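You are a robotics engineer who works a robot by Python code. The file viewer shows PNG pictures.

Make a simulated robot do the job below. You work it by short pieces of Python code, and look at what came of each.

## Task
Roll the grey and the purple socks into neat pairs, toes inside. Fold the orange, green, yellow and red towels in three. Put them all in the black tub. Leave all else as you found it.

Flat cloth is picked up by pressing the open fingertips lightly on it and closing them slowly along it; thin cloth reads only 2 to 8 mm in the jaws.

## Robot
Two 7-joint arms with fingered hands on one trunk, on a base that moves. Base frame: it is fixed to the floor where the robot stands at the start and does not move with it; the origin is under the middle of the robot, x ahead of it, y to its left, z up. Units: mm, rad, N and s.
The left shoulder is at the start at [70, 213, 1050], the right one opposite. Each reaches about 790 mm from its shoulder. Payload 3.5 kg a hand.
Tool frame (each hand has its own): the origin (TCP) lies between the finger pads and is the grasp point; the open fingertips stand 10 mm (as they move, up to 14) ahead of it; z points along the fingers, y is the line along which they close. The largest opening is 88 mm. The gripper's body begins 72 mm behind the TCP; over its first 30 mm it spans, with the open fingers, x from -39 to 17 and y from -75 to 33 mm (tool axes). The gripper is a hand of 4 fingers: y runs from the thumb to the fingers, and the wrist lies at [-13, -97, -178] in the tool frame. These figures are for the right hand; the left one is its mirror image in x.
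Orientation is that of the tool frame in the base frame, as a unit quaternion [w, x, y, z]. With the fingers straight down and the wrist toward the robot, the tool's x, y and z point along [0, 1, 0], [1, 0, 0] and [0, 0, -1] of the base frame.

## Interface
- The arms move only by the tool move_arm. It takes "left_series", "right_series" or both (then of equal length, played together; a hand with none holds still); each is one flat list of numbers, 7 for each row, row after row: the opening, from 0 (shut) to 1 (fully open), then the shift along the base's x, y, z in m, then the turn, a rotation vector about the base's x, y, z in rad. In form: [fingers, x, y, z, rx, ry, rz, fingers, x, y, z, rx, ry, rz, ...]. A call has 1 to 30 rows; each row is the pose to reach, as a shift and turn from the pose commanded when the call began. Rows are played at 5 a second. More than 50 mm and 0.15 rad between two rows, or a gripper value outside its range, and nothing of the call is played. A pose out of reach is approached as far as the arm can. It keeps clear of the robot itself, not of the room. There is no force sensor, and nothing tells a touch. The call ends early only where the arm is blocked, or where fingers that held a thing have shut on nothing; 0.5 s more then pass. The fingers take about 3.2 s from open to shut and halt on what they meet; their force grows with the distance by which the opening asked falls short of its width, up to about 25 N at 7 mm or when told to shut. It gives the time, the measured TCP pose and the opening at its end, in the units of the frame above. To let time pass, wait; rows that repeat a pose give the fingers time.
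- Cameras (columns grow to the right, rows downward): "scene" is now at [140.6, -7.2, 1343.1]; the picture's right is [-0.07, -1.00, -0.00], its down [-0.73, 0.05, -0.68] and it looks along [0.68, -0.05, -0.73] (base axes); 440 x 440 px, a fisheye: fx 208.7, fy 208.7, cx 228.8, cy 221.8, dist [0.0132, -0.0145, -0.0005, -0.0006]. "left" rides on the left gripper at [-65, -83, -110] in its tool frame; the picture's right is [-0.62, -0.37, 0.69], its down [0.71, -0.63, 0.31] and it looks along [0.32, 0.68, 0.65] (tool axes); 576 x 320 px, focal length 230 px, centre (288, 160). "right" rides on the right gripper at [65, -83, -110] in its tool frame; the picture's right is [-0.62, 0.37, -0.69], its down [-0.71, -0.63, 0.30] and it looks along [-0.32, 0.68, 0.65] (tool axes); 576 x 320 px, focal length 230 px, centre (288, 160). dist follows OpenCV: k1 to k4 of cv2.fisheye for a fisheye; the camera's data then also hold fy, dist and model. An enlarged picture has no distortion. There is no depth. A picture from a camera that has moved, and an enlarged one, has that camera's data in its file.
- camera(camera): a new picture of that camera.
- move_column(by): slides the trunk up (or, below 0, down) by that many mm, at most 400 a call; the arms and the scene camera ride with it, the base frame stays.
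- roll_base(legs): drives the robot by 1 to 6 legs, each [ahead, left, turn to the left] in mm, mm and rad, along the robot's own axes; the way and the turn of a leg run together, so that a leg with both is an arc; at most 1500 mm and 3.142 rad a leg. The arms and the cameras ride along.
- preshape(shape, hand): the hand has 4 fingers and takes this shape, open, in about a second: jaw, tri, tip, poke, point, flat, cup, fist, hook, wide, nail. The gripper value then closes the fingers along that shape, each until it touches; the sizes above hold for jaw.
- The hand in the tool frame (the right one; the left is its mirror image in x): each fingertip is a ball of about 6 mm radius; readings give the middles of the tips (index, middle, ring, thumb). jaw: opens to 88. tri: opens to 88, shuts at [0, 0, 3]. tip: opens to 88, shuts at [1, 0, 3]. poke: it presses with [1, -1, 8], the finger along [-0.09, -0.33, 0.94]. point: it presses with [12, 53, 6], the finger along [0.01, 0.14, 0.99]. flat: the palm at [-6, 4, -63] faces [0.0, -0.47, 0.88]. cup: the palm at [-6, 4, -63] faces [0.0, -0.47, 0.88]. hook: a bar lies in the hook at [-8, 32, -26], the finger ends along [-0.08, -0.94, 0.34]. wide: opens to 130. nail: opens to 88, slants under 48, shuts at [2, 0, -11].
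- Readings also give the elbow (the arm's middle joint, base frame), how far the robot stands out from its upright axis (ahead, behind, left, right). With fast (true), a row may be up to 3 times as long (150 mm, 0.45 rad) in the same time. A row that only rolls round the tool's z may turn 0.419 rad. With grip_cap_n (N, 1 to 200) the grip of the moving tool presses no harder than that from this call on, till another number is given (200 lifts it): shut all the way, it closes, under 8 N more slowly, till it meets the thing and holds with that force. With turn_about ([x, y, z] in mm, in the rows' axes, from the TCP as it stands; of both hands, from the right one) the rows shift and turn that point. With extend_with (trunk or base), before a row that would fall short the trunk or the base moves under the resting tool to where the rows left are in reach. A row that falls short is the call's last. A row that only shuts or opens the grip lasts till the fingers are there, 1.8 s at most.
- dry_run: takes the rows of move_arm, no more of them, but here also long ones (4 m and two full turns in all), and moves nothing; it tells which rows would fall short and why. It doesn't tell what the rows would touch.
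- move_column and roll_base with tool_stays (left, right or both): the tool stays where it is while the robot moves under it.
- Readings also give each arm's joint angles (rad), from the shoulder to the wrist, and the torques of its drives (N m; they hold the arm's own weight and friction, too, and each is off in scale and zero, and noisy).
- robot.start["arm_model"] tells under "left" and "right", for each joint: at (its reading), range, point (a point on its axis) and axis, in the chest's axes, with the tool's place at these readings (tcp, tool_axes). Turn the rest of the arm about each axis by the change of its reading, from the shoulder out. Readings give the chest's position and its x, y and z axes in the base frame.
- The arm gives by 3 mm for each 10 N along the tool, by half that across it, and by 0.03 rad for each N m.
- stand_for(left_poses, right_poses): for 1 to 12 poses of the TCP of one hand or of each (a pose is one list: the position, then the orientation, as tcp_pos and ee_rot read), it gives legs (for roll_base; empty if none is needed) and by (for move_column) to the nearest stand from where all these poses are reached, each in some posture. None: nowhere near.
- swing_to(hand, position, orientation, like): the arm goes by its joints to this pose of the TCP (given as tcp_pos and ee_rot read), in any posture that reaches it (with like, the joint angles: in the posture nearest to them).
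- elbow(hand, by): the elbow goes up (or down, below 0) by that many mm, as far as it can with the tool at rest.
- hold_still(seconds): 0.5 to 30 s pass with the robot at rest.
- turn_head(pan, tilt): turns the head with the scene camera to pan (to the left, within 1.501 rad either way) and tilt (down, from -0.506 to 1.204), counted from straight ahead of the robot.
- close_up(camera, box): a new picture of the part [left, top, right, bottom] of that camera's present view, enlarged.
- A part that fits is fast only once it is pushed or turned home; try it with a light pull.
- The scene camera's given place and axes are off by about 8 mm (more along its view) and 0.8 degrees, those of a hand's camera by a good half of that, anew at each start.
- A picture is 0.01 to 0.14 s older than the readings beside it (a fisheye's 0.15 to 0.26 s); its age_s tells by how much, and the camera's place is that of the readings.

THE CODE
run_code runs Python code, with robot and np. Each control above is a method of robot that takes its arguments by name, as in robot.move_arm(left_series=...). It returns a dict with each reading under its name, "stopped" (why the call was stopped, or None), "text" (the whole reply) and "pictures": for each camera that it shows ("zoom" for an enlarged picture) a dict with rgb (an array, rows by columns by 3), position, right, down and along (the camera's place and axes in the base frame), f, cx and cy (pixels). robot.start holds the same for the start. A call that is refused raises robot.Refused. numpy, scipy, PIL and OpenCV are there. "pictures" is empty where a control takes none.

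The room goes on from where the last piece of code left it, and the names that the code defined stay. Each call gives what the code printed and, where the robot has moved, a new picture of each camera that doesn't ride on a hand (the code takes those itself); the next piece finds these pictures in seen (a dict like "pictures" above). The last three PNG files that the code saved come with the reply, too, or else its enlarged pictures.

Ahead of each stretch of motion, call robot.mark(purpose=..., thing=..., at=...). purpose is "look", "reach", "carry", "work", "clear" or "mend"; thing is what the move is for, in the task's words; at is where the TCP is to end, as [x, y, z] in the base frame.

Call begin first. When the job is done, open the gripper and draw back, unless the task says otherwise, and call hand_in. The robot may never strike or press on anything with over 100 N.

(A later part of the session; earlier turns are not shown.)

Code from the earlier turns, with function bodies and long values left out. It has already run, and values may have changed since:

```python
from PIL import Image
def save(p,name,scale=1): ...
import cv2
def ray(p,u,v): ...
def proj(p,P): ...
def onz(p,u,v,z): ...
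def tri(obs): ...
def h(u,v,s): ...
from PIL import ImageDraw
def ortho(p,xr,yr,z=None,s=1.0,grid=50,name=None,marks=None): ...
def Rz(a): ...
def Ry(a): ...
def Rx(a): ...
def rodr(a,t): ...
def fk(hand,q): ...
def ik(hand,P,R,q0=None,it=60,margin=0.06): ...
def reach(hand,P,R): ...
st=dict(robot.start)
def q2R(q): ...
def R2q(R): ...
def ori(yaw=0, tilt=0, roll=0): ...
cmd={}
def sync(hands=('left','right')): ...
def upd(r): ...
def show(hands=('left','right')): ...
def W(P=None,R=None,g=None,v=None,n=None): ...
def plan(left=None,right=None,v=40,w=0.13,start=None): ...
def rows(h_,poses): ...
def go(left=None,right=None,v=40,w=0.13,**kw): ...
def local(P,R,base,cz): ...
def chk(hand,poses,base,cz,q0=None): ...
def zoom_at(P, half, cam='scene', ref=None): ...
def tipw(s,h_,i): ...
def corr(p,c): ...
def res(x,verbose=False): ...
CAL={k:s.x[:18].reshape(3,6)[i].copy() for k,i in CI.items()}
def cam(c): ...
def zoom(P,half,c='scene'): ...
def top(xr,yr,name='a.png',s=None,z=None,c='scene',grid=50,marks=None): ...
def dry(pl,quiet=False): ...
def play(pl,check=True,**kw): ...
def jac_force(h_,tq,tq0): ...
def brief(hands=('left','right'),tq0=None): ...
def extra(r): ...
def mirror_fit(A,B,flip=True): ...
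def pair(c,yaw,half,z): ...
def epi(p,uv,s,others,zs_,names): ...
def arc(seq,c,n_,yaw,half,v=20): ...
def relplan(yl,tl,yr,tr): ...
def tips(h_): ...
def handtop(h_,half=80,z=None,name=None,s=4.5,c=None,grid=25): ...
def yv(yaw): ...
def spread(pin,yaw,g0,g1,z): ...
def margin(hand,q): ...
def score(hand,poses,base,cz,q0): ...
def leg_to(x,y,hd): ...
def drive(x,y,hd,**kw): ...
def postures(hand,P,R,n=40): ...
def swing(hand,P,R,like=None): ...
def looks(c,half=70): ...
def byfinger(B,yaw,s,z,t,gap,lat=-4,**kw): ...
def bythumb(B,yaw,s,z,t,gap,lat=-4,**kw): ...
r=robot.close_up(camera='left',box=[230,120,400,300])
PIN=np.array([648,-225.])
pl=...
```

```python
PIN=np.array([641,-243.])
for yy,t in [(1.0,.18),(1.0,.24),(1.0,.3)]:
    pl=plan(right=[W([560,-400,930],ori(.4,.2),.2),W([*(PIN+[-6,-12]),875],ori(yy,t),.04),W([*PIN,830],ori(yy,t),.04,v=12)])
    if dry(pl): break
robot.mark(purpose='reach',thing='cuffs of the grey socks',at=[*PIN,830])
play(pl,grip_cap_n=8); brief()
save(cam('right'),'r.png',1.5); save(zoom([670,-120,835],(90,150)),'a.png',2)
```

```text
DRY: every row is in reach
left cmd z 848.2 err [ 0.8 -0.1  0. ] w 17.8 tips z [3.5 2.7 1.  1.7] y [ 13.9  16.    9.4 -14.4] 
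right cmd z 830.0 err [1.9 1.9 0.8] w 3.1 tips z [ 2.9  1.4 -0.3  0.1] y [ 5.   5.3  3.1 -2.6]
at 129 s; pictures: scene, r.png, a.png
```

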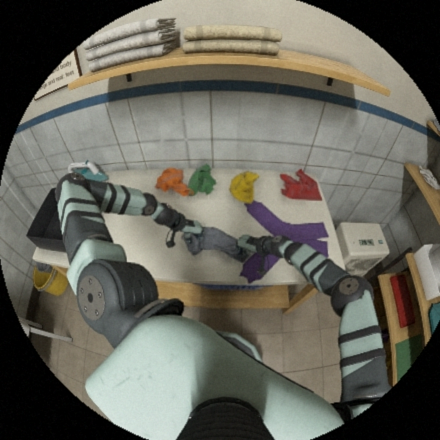

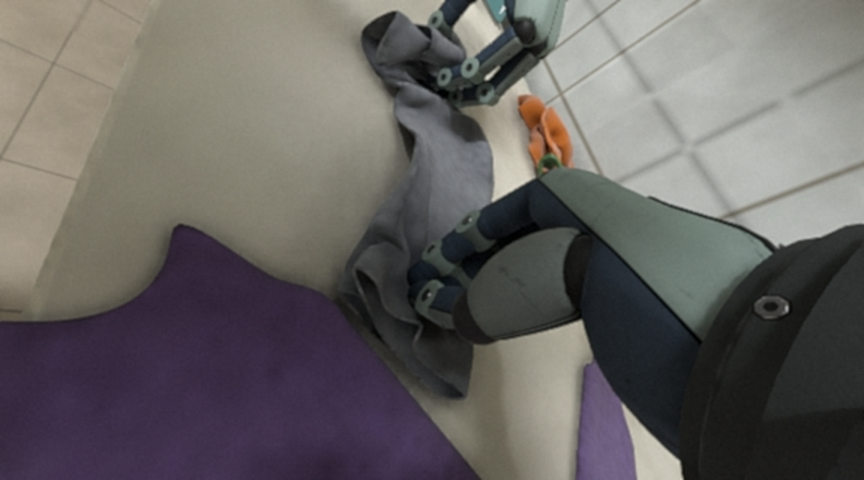

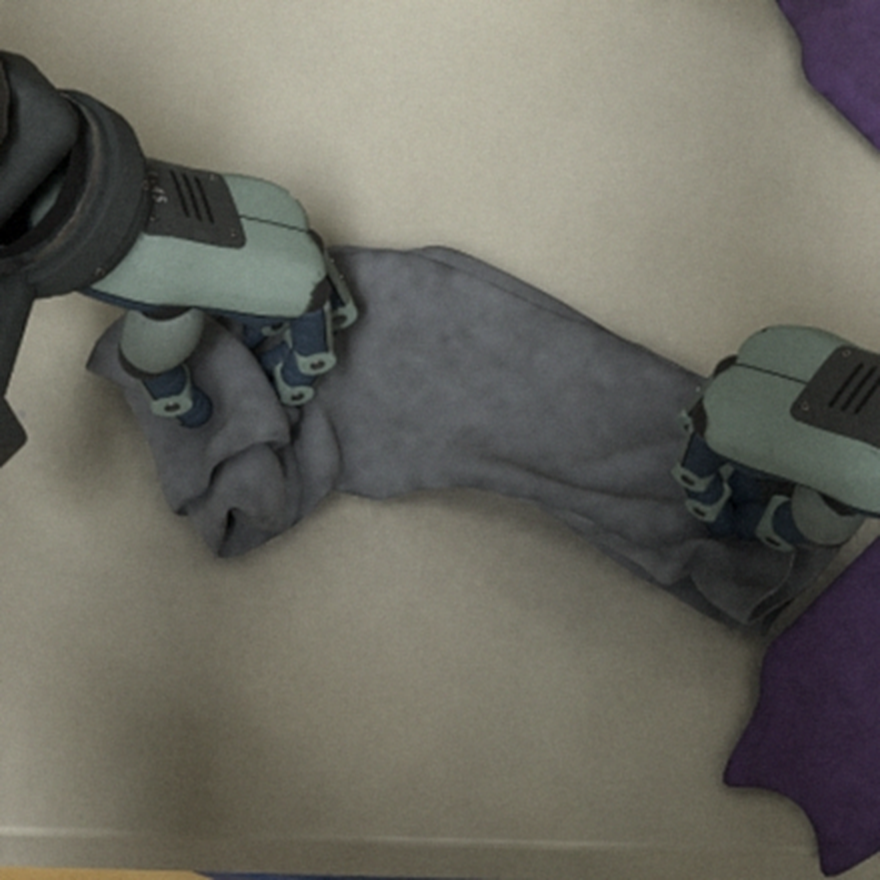

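```python
O=np.array([677,-68.])
go(left=[byfinger(O,-1.2,3,843,-.35,20,lat=0),byfinger(O,-1.32,10,841,-.75,20,lat=0),byfinger(O,-1.42,20,838,-1.15,20,lat=0)],right=[W([*PIN,826.5])]); brief()
def looks(c,half=70):
    save(cam('left'),'l.png',1.5); save(zoom(c,half),'a.png',2)
    p=cam('right'); u,v=proj(p,np.array(c,float))
    if np.isfinite(u) and 0<u<576 and 0<v<320:
        u=int(np.clip(u,70,505));v=int(np.clip(v,45,274)); save(robot.close_up(camera='right',box=[u-70,v-45,u+70,v+45])['pictures']['zoom'],'r.png',1.5)
looks([680,-75,840],75)
```

```text
left cmd z 853.8 err [-0.  -0.6  0.5] w 19.5 tips z [2.8 3.3 0.  1.6] y [ 15.8  14.2  16.  -15.5] 
right cmd z 826.5 err [2.3 2.4 4.1] w 2.2 tips z [3.3 2.7 0.7 0.7] y [ 6.1  5.1  1.1 -3.3]
at 132 s; pictures: scene, l.png, a.png, r.png
```

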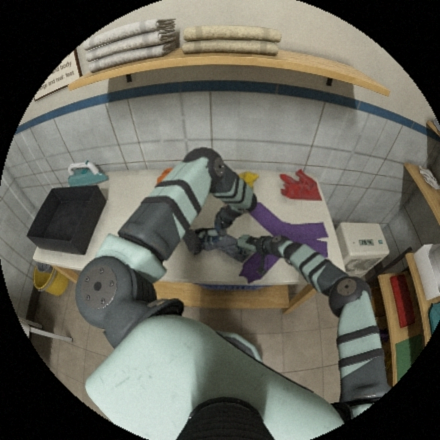

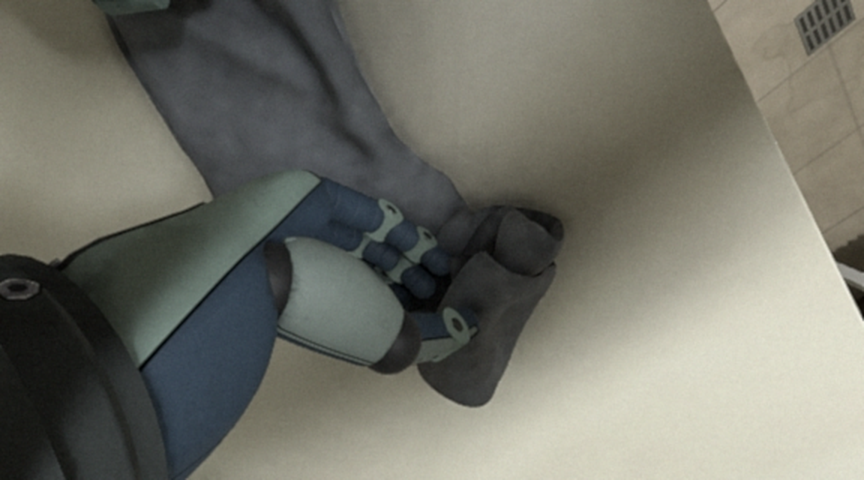

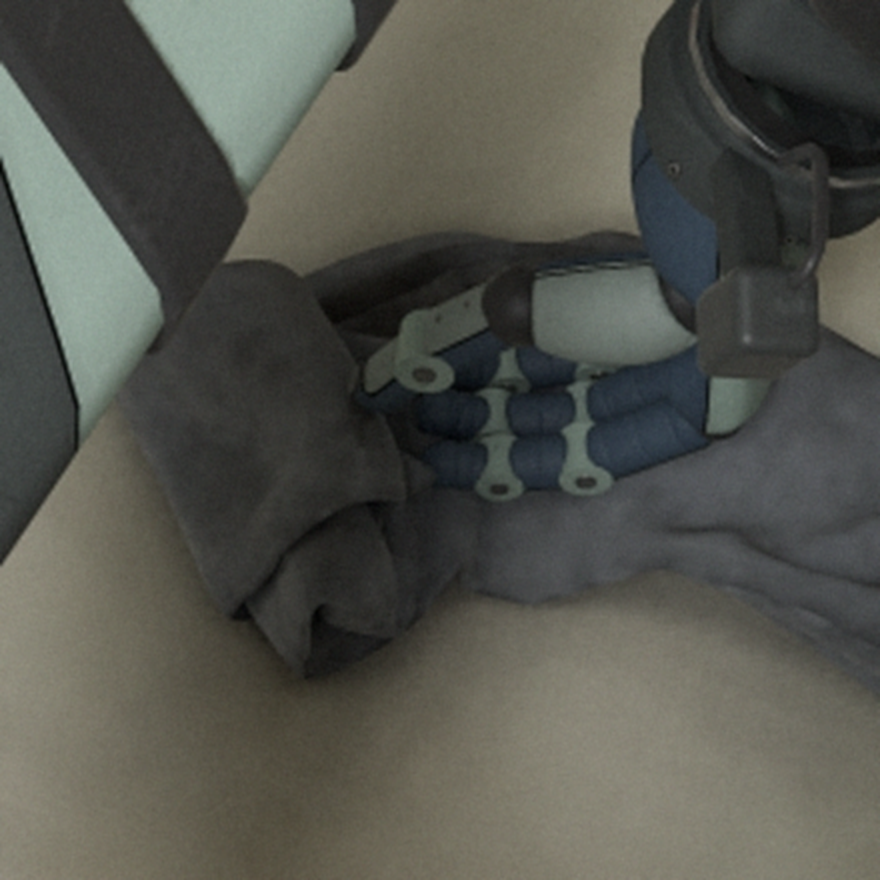

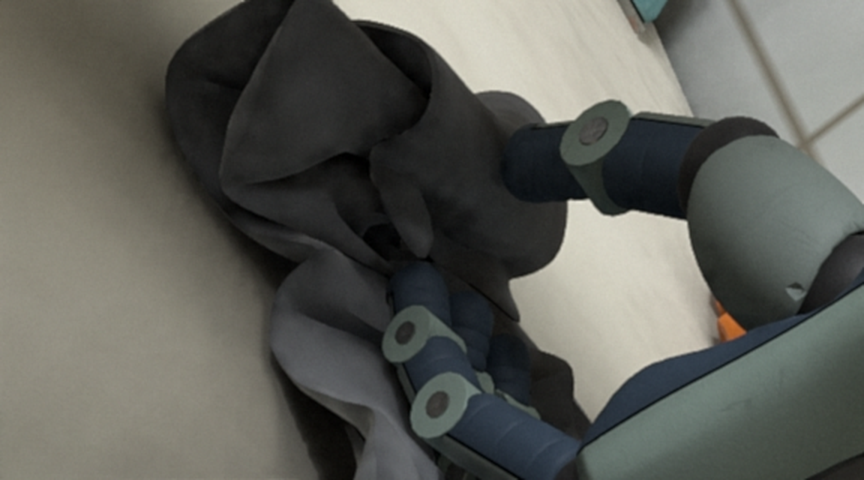

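```python
print(np.round(tips('left')))
top((580,780),(-180,40),z=843,grid=25,name='b.png',marks=tips('left'));
handtop('left',half=100,s=4,c=[680,-70],z=843)
p=corr(robot.close_up(camera='right',box=[200,0,380,110])['pictures']['zoom'],CAL['right'])
def sideview(p,O,yaw,lat,sr,zr,name,s=5):
    ss=np.arange(sr[0],sr[1],1/s); zs_=np.arange(zr[1],zr[0],-1/s); S_,Z_=np.meshgrid(ss,zs_)
    P=np.r_[O,0]+ori(yaw)[:,0]*lat+S_[...,None]*yv(yaw)+Z_[...,None]*np.array([0,0,1.])
    u,v=proj(p,P); im=cv2.remap(p['rgb'].astype(np.uint8),np.nan_to_num(u,nan=-9).astype(np.float32),np.nan_to_num(v,nan=-9).astype(np.float32),cv2.INTER_CUBIC)
    im=(255*(im/255.)**0.6).astype(np.uint8)
    I=Image.fromarray(im);d_=ImageDraw.Draw(I,'RGBA')
    for a in range(int(np.ceil(sr[0]/10)*10),sr[1],10): x=(a-sr[0])*s; d_.line([(x,0),(x,I.height)],fill=(0,120,255,60)); d_.text((x+1,1),str(a),fill=(255,0,0,255))
    for a in range(int(np.ceil(zr[0]/10)*10),zr[1],10): y=(zr[1]-a)*s; d_.line([(0,y),(I.width,y)],fill=(0,120,255,60)); d_.text((1,y-10),str(a),fill=(255,0,0,255))
    I.save(name)
sideview(cam('right'),np.array([665,-42.]),-1.05,-38,(-60,80),(810,890),'r.png',6)
```

```text
[[675. -89. 839.]
 [688. -86. 840.]
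 [703. -88. 840.]
 [678. -77. 868.]]
at 132 s; pictures: b.png, l.png, r.png
```

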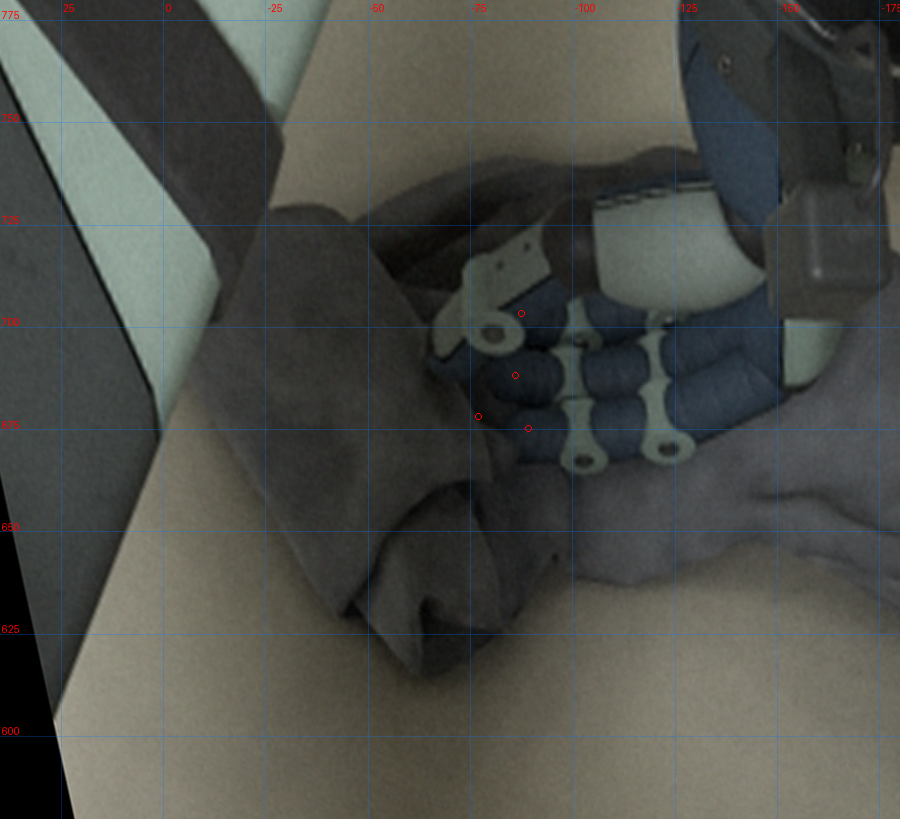

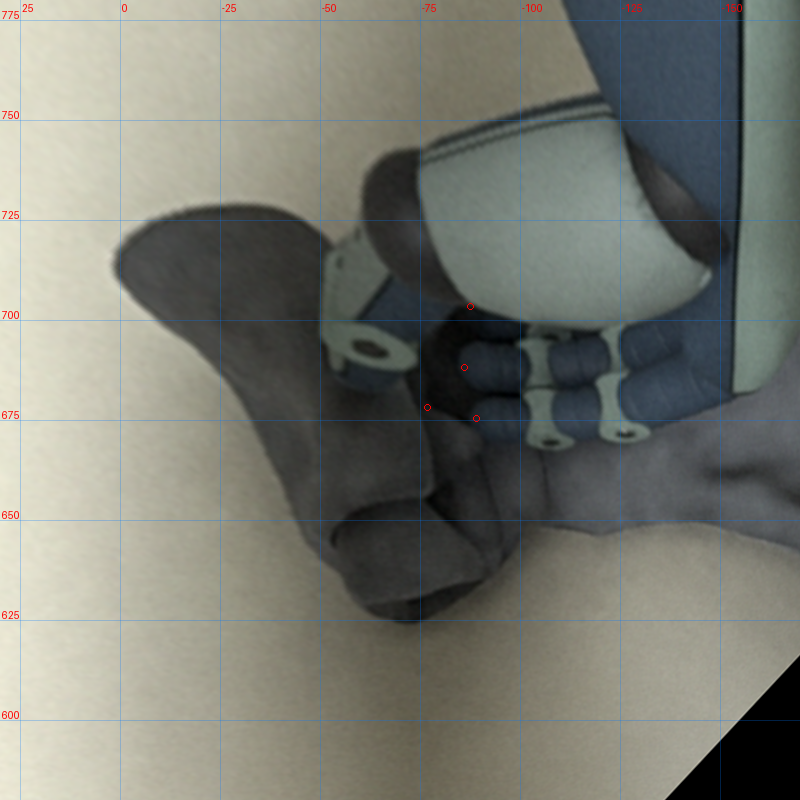

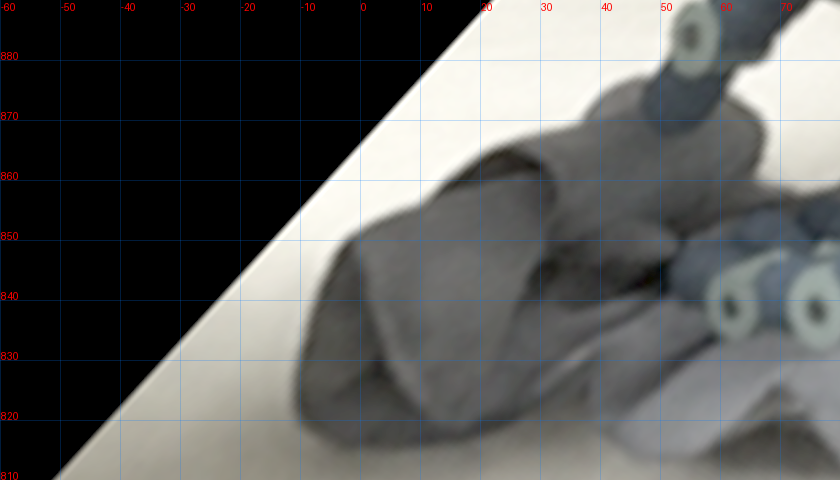

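```python
C=np.array([672,-46.]); yw=-1.15
go(left=[byfinger(O,-1.42,32,850,-1.0,26,lat=0,v=15),W([*(C-yv(yw)[:2]*20),915],ori(yw,-.2),.5,v=30),W([*(C-yv(yw)[:2]*70),890],ori(yw,.35),.7,v=25)])
r=upd(robot.preshape(shape='flat',hand='left')); print(extra(r)); cmd['left'][2]=1.0
show(['left']); print(st['left_fingertips'])
R=ori(0,.49)
for f in st['left_fingertips']: print((R@np.array(f)).round())
looks([660,-20,860],110)
```

```text
[]
left tcp [643.4  18.4 889.9] err [-0.   0.5 -0.1] rot err [ 0.001 -0.001 -0.001] w 80.5 
   q [2.272, 2.344, 0.782, 1.78, 0.901, -0.342, -2.585] tq [-1.0, -7.34, 5.42, 2.9, -0.58, -0.56, 0.04]
t 136.6 base [152.8, -170.2, -0.6] chest [151.3, -168.3, 1258.9] stopped None
[[-10.1, 76.6, -15.9], [9.0, 86.2, -12.9], [27.0, 78.7, -16.8], [-40.7, 42.7, -36.6]]
[ 60. -10.  50.]
[70.  9. 52.]
[62. 27. 52.]
[ 20. -41.  52.]
at 137 s; pictures: scene, l.png, a.png, r.png
```

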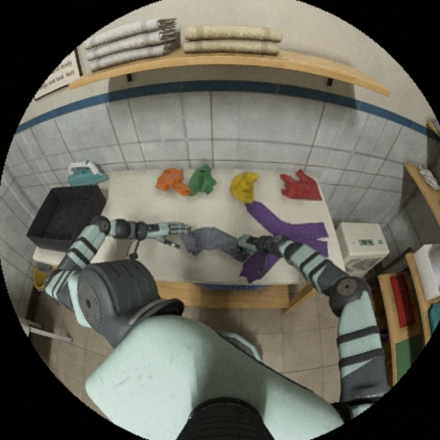

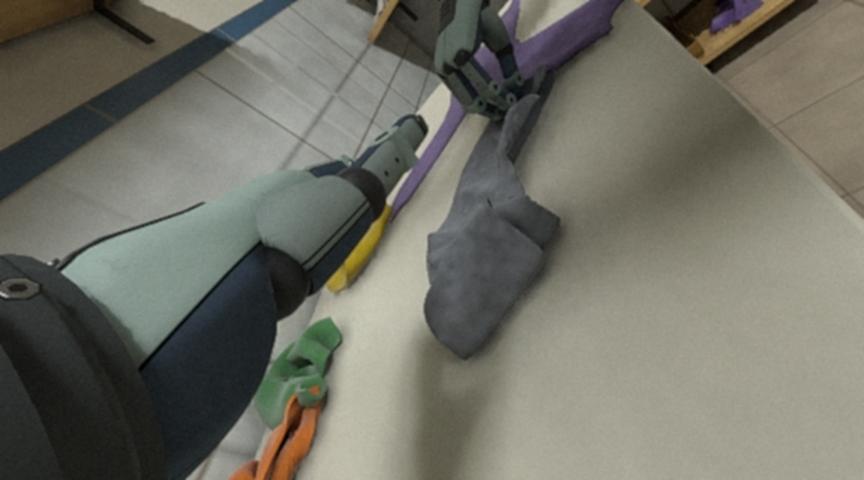

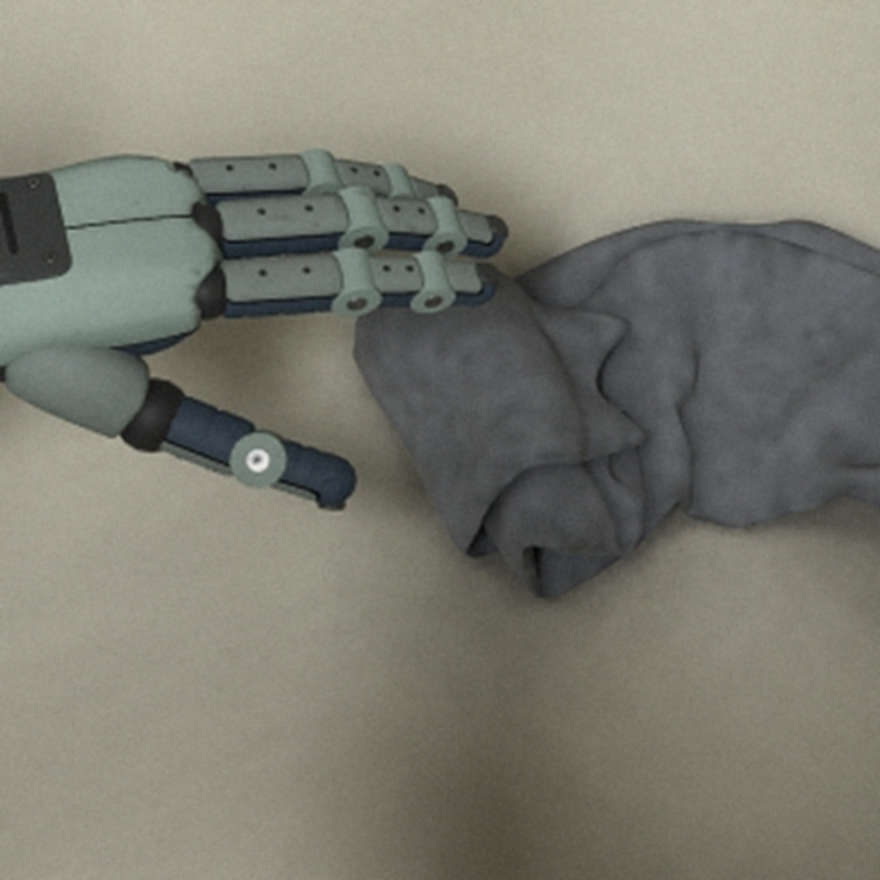

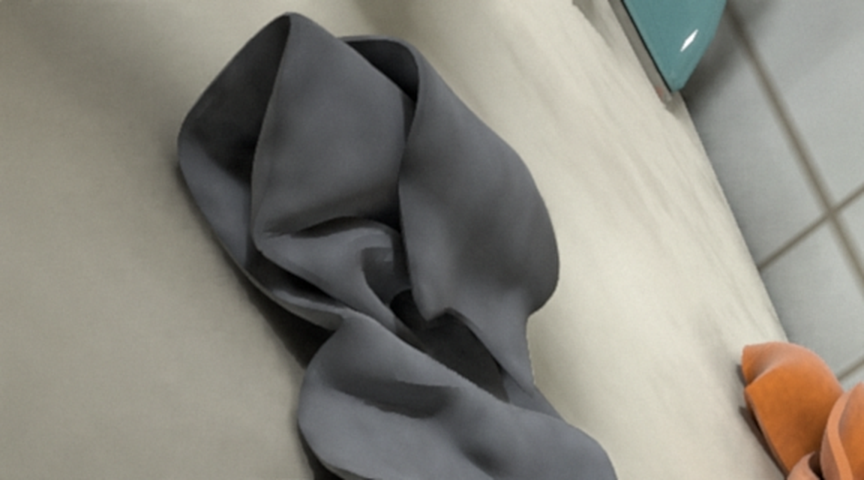

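```python
top((560,800),(-290,30),z=832,grid=25,name='b.png');
```

```text
at 137 s; pictures: b.png
```

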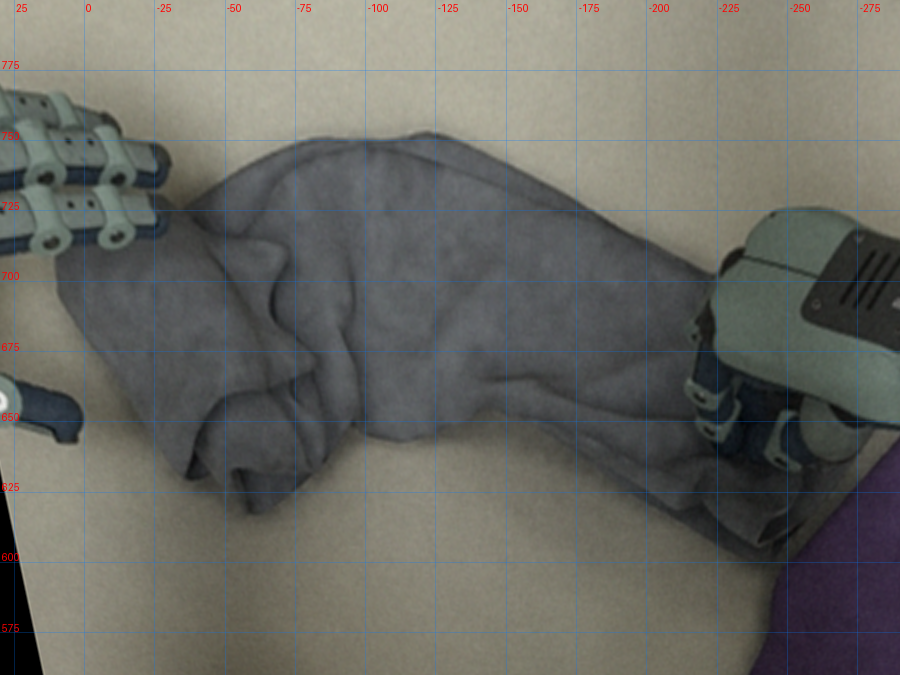

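```python
def flatstroke(c0,psi,ds,phi0,ztop,f0=55,lat=4,tilt=0.44,k=2.0):
    # psi: roll heading at each step; the hand turns k times as much; returns waypoints and the end state
    c=np.array(c0,float); o=np.array([f0,lat],float); out=[]
    zt=np.broadcast_to(ztop,len(psi))
    for i,ps in enumerate(psi):
        phi=phi0+k*(ps-psi[0])
        if i:
            t=yv((ps+psi[i-1])/2)[:2]; c=c+t*ds; o=o-Rz(-phi)[:2,:2]@t*ds
        # contact on the hand's underside, in the tool frame (level at tilt .49)
        ct=ori(0,.49).T@np.array([o[0],o[1],46.])
        R=ori(phi,tilt); out.append(W(np.r_[c,zt[i]]-R@ct,R,1.0))
    return out,c,o
ws,c1,o1=flatstroke([672,-42],[-1.0,-1.06,-1.13,-1.2,-1.28,-1.36,-1.44,-1.52],10,-.88,[854,852,851,851,851,851,852,853])
print(c1,o1)
pl=plan(left=[W(ws[0]['P']+[0,0,30],ws[0]['R'],v=25),W(ws[0]['P'],v=10)]+ws[1:],v=25); dry(pl)
```

```text
[ 694.01226359 -107.6084525 ] [-12.73702992  -9.8297468 ]
DRY: every row is in reach
at 137 s; pictures: scene
```

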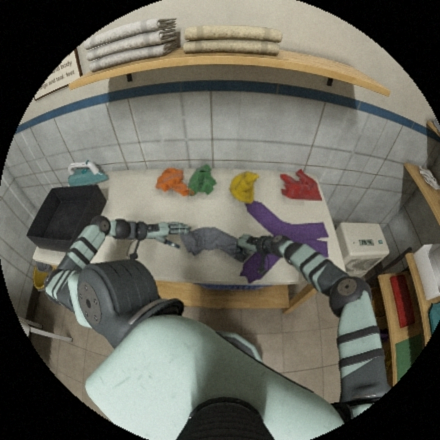

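```python
ws,c1,o1=flatstroke([672,-42],[-1.0,-1.06,-1.13,-1.2,-1.28,-1.36,-1.44,-1.52],10,-.88,[854,852,851,851,851,851,852,853],lat=8)
robot.mark(purpose='work',thing='grey socks',at=list(ws[-1]['P']))
go(left=[W(ws[0]['P']+[0,0,30],ws[0]['R'],v=25),W(ws[0]['P'],v=10)]+ws[1:5],v=15); brief()
looks([688,-80,840],80)
```

```text
left cmd z 805.8 err [ 0.6  0.6 -0. ] w 0.0 tips z [-16.8 -16.9 -19.9 -38.7] y [78.  90.4 82.1 47.6] 
right cmd z 826.5 err [2.4 2.6 4. ] w 2.4 tips z [3.3 2.7 0.7 0.7] y [ 6.1  5.1  1.1 -3.3]
at 140 s; pictures: scene, l.png, a.png, r.png
```

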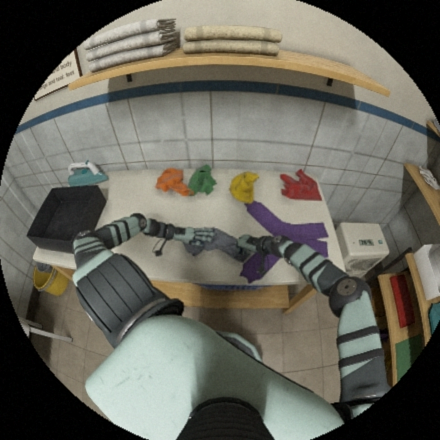

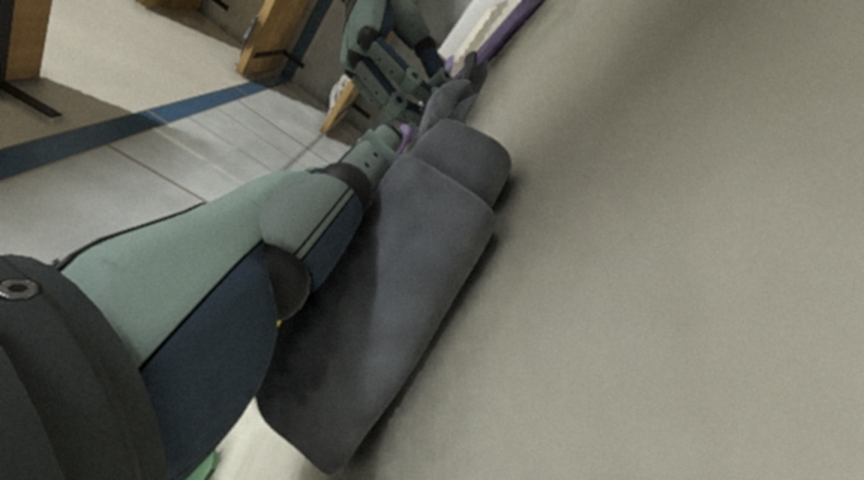

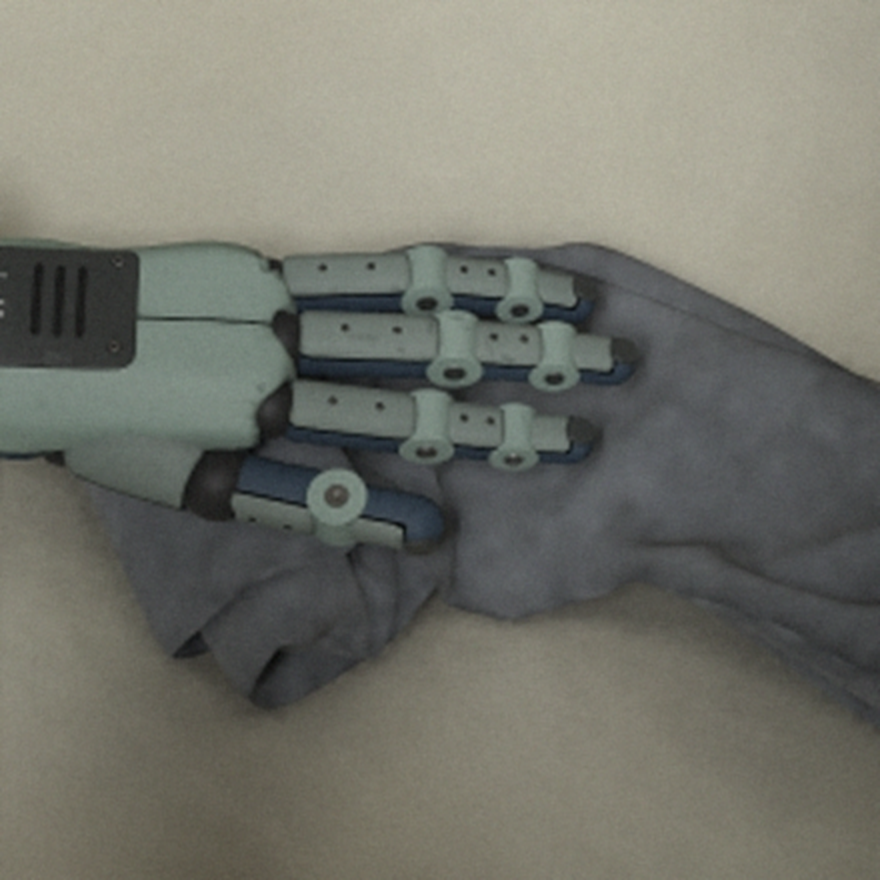

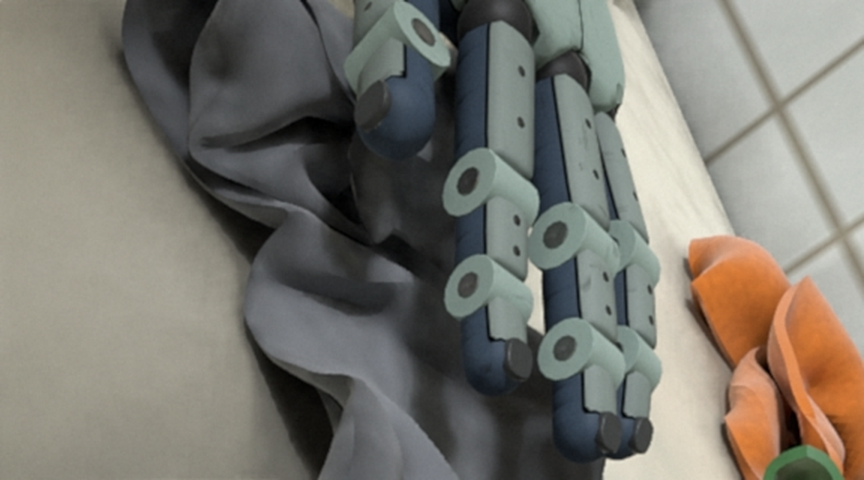

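```python
robot.mark(purpose='mend',thing='grey socks',at=[655,-15,900])
P=cmd['left'][0]
go(left=[W(P+[0,0,45],v=20),W([655,-12,905],ori(-1.05,.2),v=25)])
r=upd(robot.preshape(shape='jaw',hand='left')); cmd['left'][2]=1.0; brief()
looks([675,-50,835],75); top((560,800),(-200,60),z=835,grid=25,name='b.png');
```

```text
left cmd z 905.0 err [ 0.4 -0.4  0.2] w 84.0 tips z [ 1.5  3.1 -2.2  3.6] y [ 50.2  51.4  57.2 -43.2] 
right cmd z 826.5 err [2.3 2.6 4. ] w 2.4 tips z [3.3 2.7 0.7 0.7] y [ 6.1  5.1  1.1 -3.3]
at 145 s; pictures: scene, a.png, r.png, b.png
```

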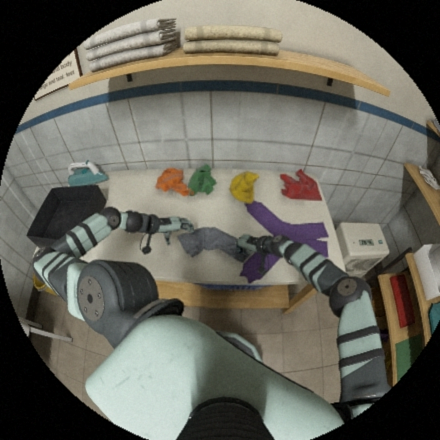

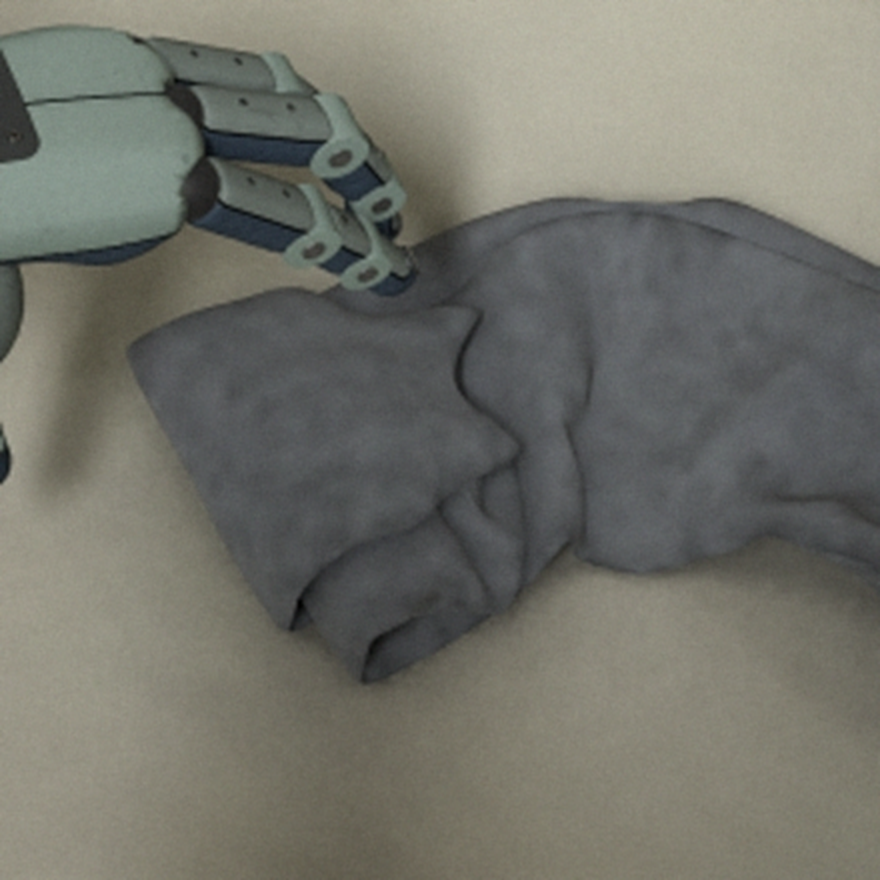

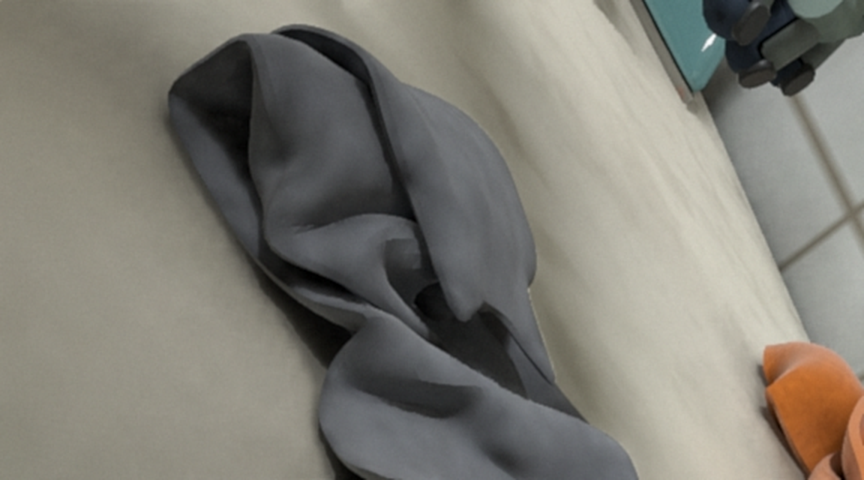

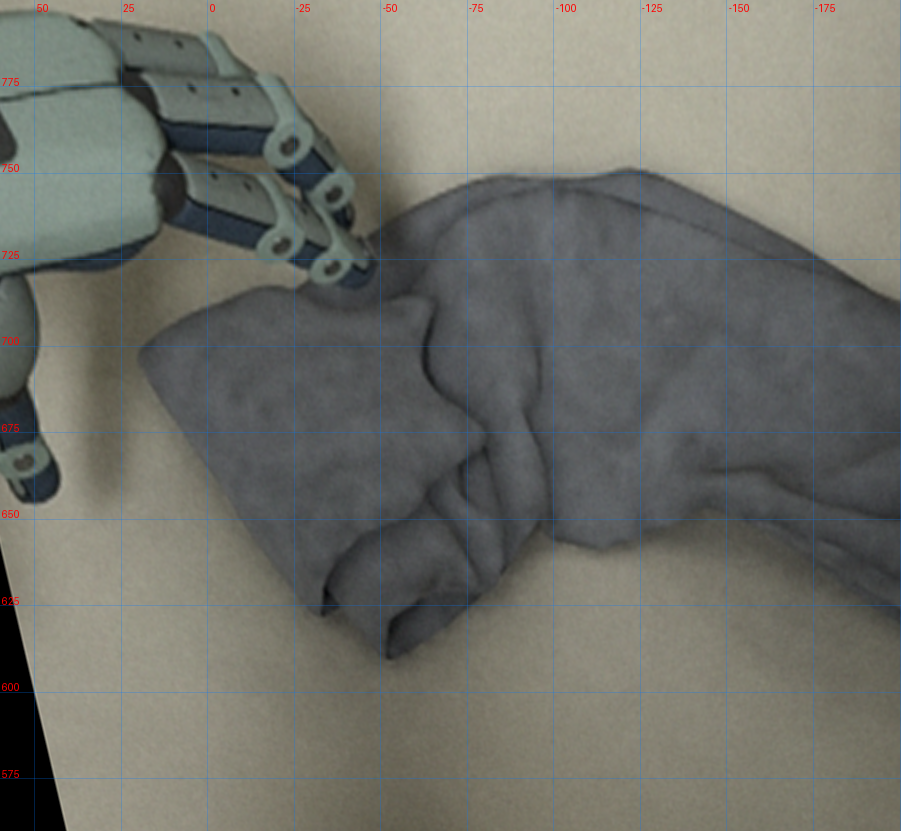

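```python
B=np.array([656,-12.]); yw=-.98
robot.mark(purpose='work',thing='grey socks',at=[694,-106,850])
go(left=[bythumb(B,yw,-10,868,.15,42,v=20,n=5),bythumb(B,yw,-10,828,.15,40,v=10),byfinger(B,yw,30,835,.1,14,n=4),W(g=0,n=3)],grip_cap_n=12); brief(['left'])
P=cmd['left'][0].copy(); print(P)
go(left=[W(P+yv(-1.0)*14+[0,0,26],ori(-1.05,-.4),v=12),W([683,-62,878],ori(-1.25,-.85),v=12)]); brief(['left'])
looks([680,-60,850],75)
```

```text
left cmd z 836.7 err [ 0.5 -0.1  0.9] w 12.9 tips z [2.9 3.  0.7 0.6] y [11.2 11.8  9.6 -6.1] 
[662.01674172 -28.15174867 836.68717808]
left cmd z 878.0 err [ 0.4  0.6 -0.4] w 10.8 tips z [3.5 3.1 0.7 0.6] y [ 9.9  9.4  7.5 -6.1]
at 152 s; pictures: scene, l.png, a.png, r.png
```

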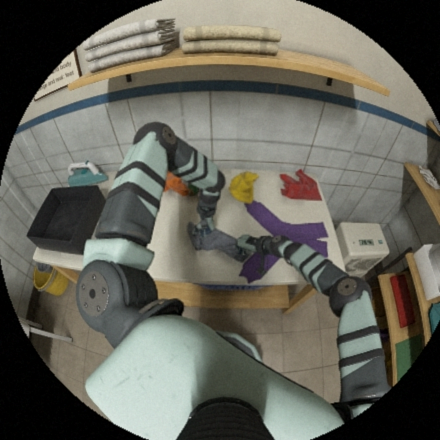

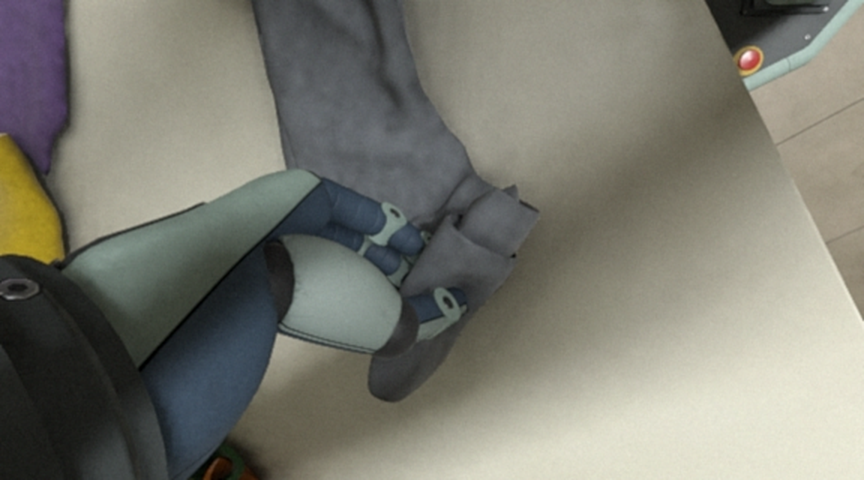

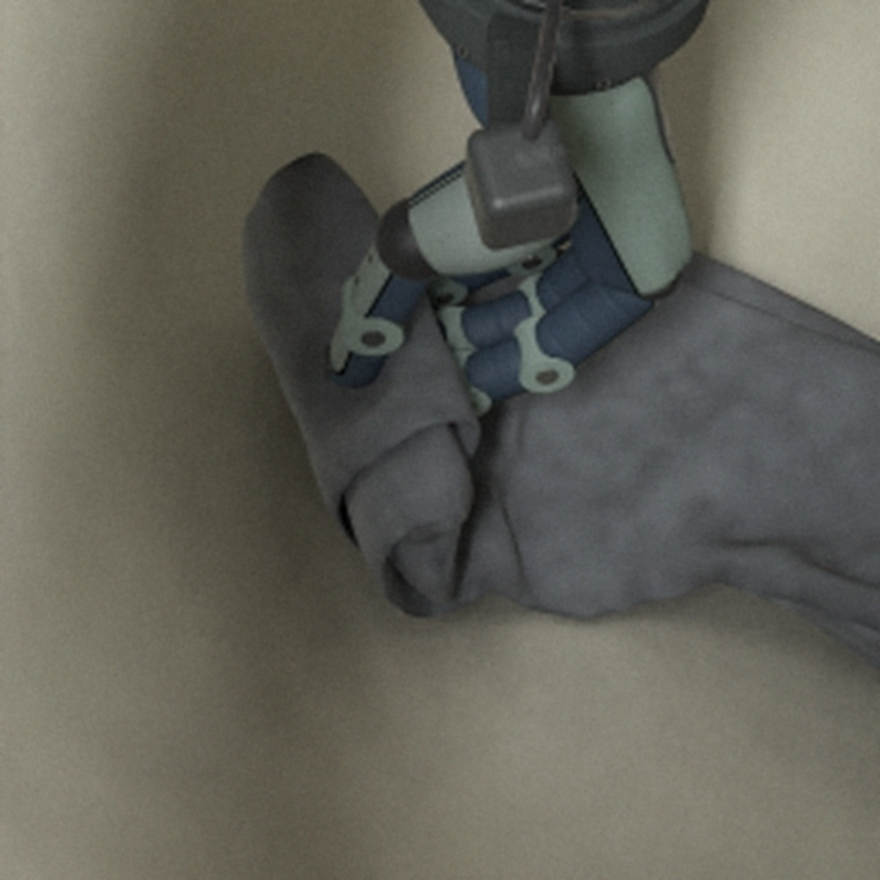

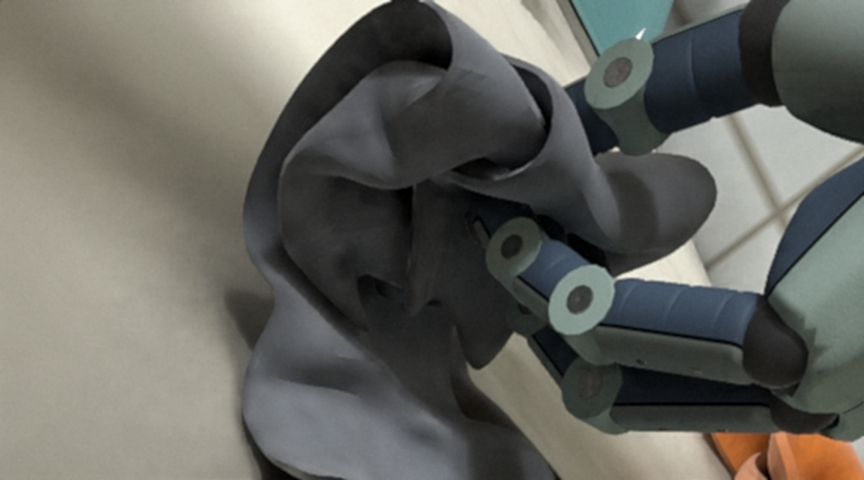

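```python
go(left=[W([692,-92,870],ori(-1.5,-1.1),v=12),W([694,-112,851],ori(-1.7,-1.18),v=10)]); brief()
looks([690,-100,845],75)
```

```text
left cmd z 851.0 err [0.6 0.2 1.3] w 10.0 tips z [ 3.5  2.6 -0.8  1. ] y [ 9.9  9.2  7.5 -6. ] 
right cmd z 826.5 err [2.4 2.7 4.1] w 1.9 tips z [4.  2.7 0.7 0.3] y [ 5.4  5.1  1.1 -3. ]
at 155 s; pictures: scene, l.png, a.png, r.png
```

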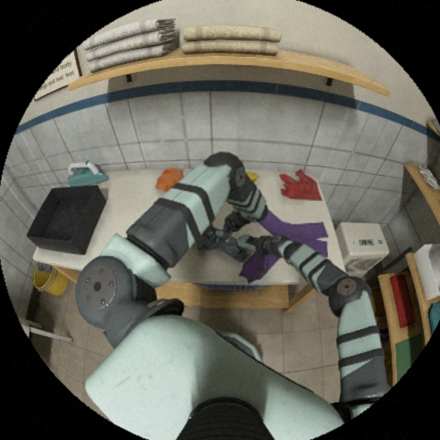

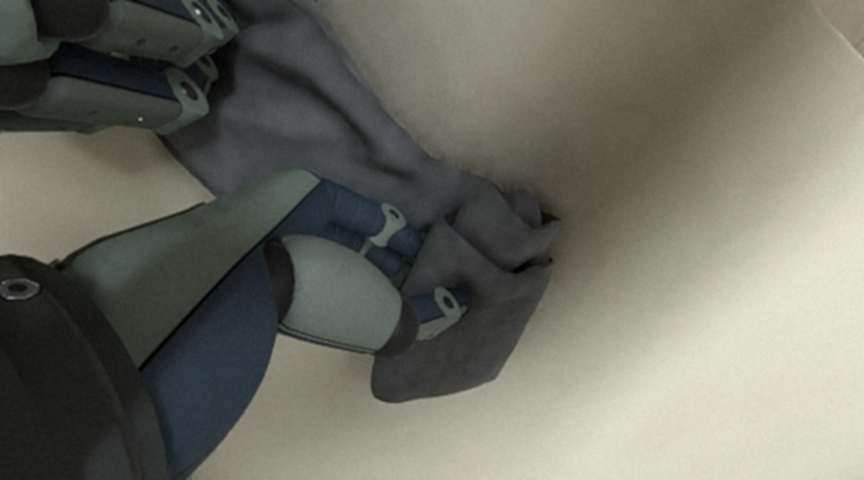

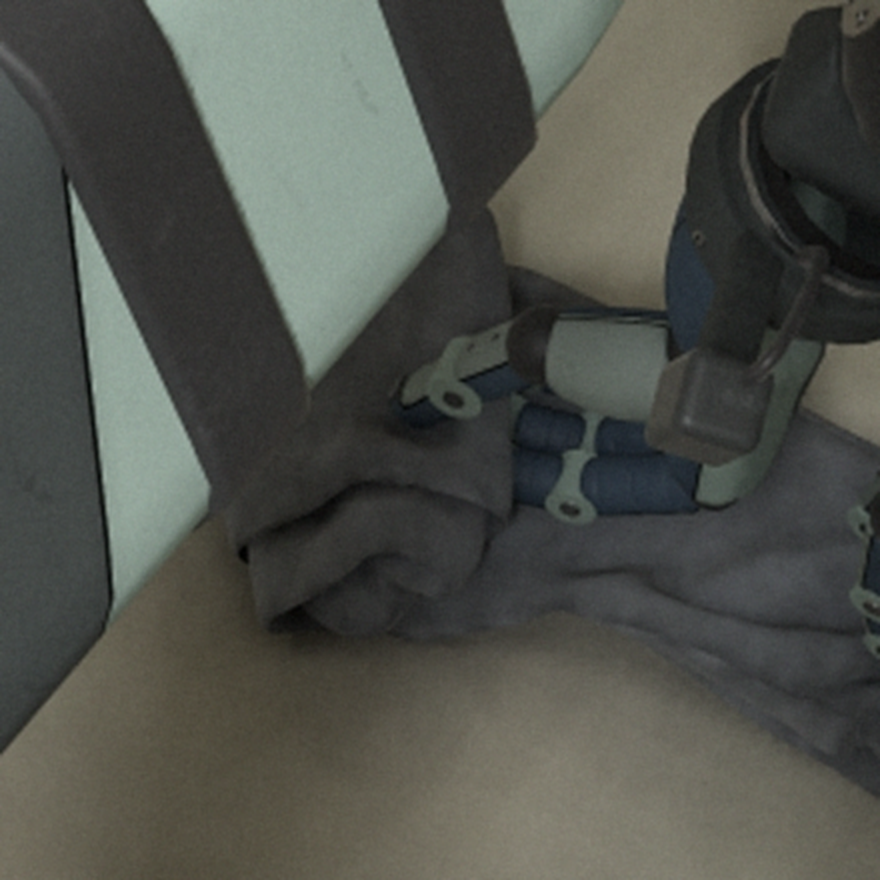

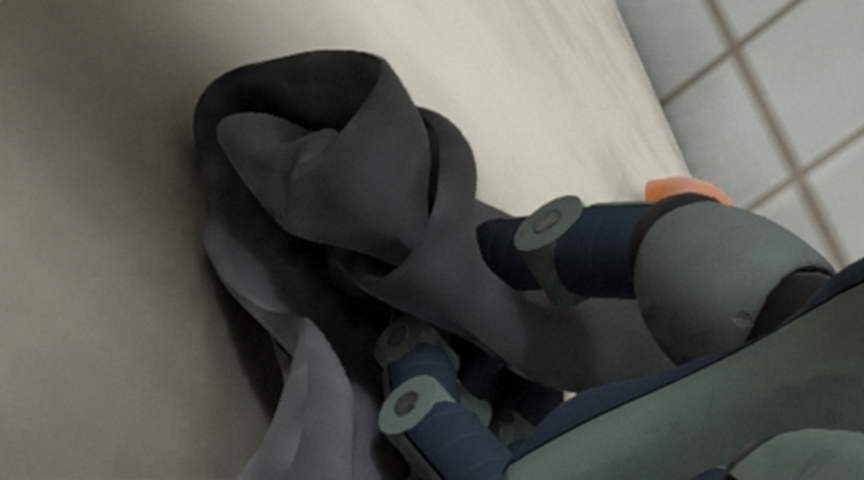

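```python
O=tips('left')[0][:2]+ori(-1.7)[:2,0]*5; print(np.round(tips('left')))
z0=tips('left')[0][2]
go(left=[byfinger(O,-1.7,2,z0-3,-1.1,30,lat=0,n=4),byfinger(O,-1.72,30,z0-3,-.7,42,lat=0,v=12),byfinger(O,-1.7,40,865,-.3,50,lat=0,v=15),byfinger(O,-1.6,5,905,.1,50,lat=0,v=22)]); brief()
looks([690,-100,840],75); top((560,800),(-270,-10),z=835,grid=25,name='b.png');
```

```text
[[ 689. -112.  842.]
 [ 704. -114.  843.]
 [ 718. -118.  846.]
 [ 692. -108.  857.]]
left cmd z 904.9 err [ 0.5  0.5 -0.2] w 49.4 tips z [ 2.6  2.8 -0.6  2.7] y [ 30.6  31.2  31.2 -31.3] 
right cmd z 826.5 err [2.5 2.7 4.1] w 1.9 tips z [4.  2.7 0.7 0.3] y [ 5.4  5.1  1.1 -3. ]
at 159 s; pictures: scene, a.png, r.png, b.png
```

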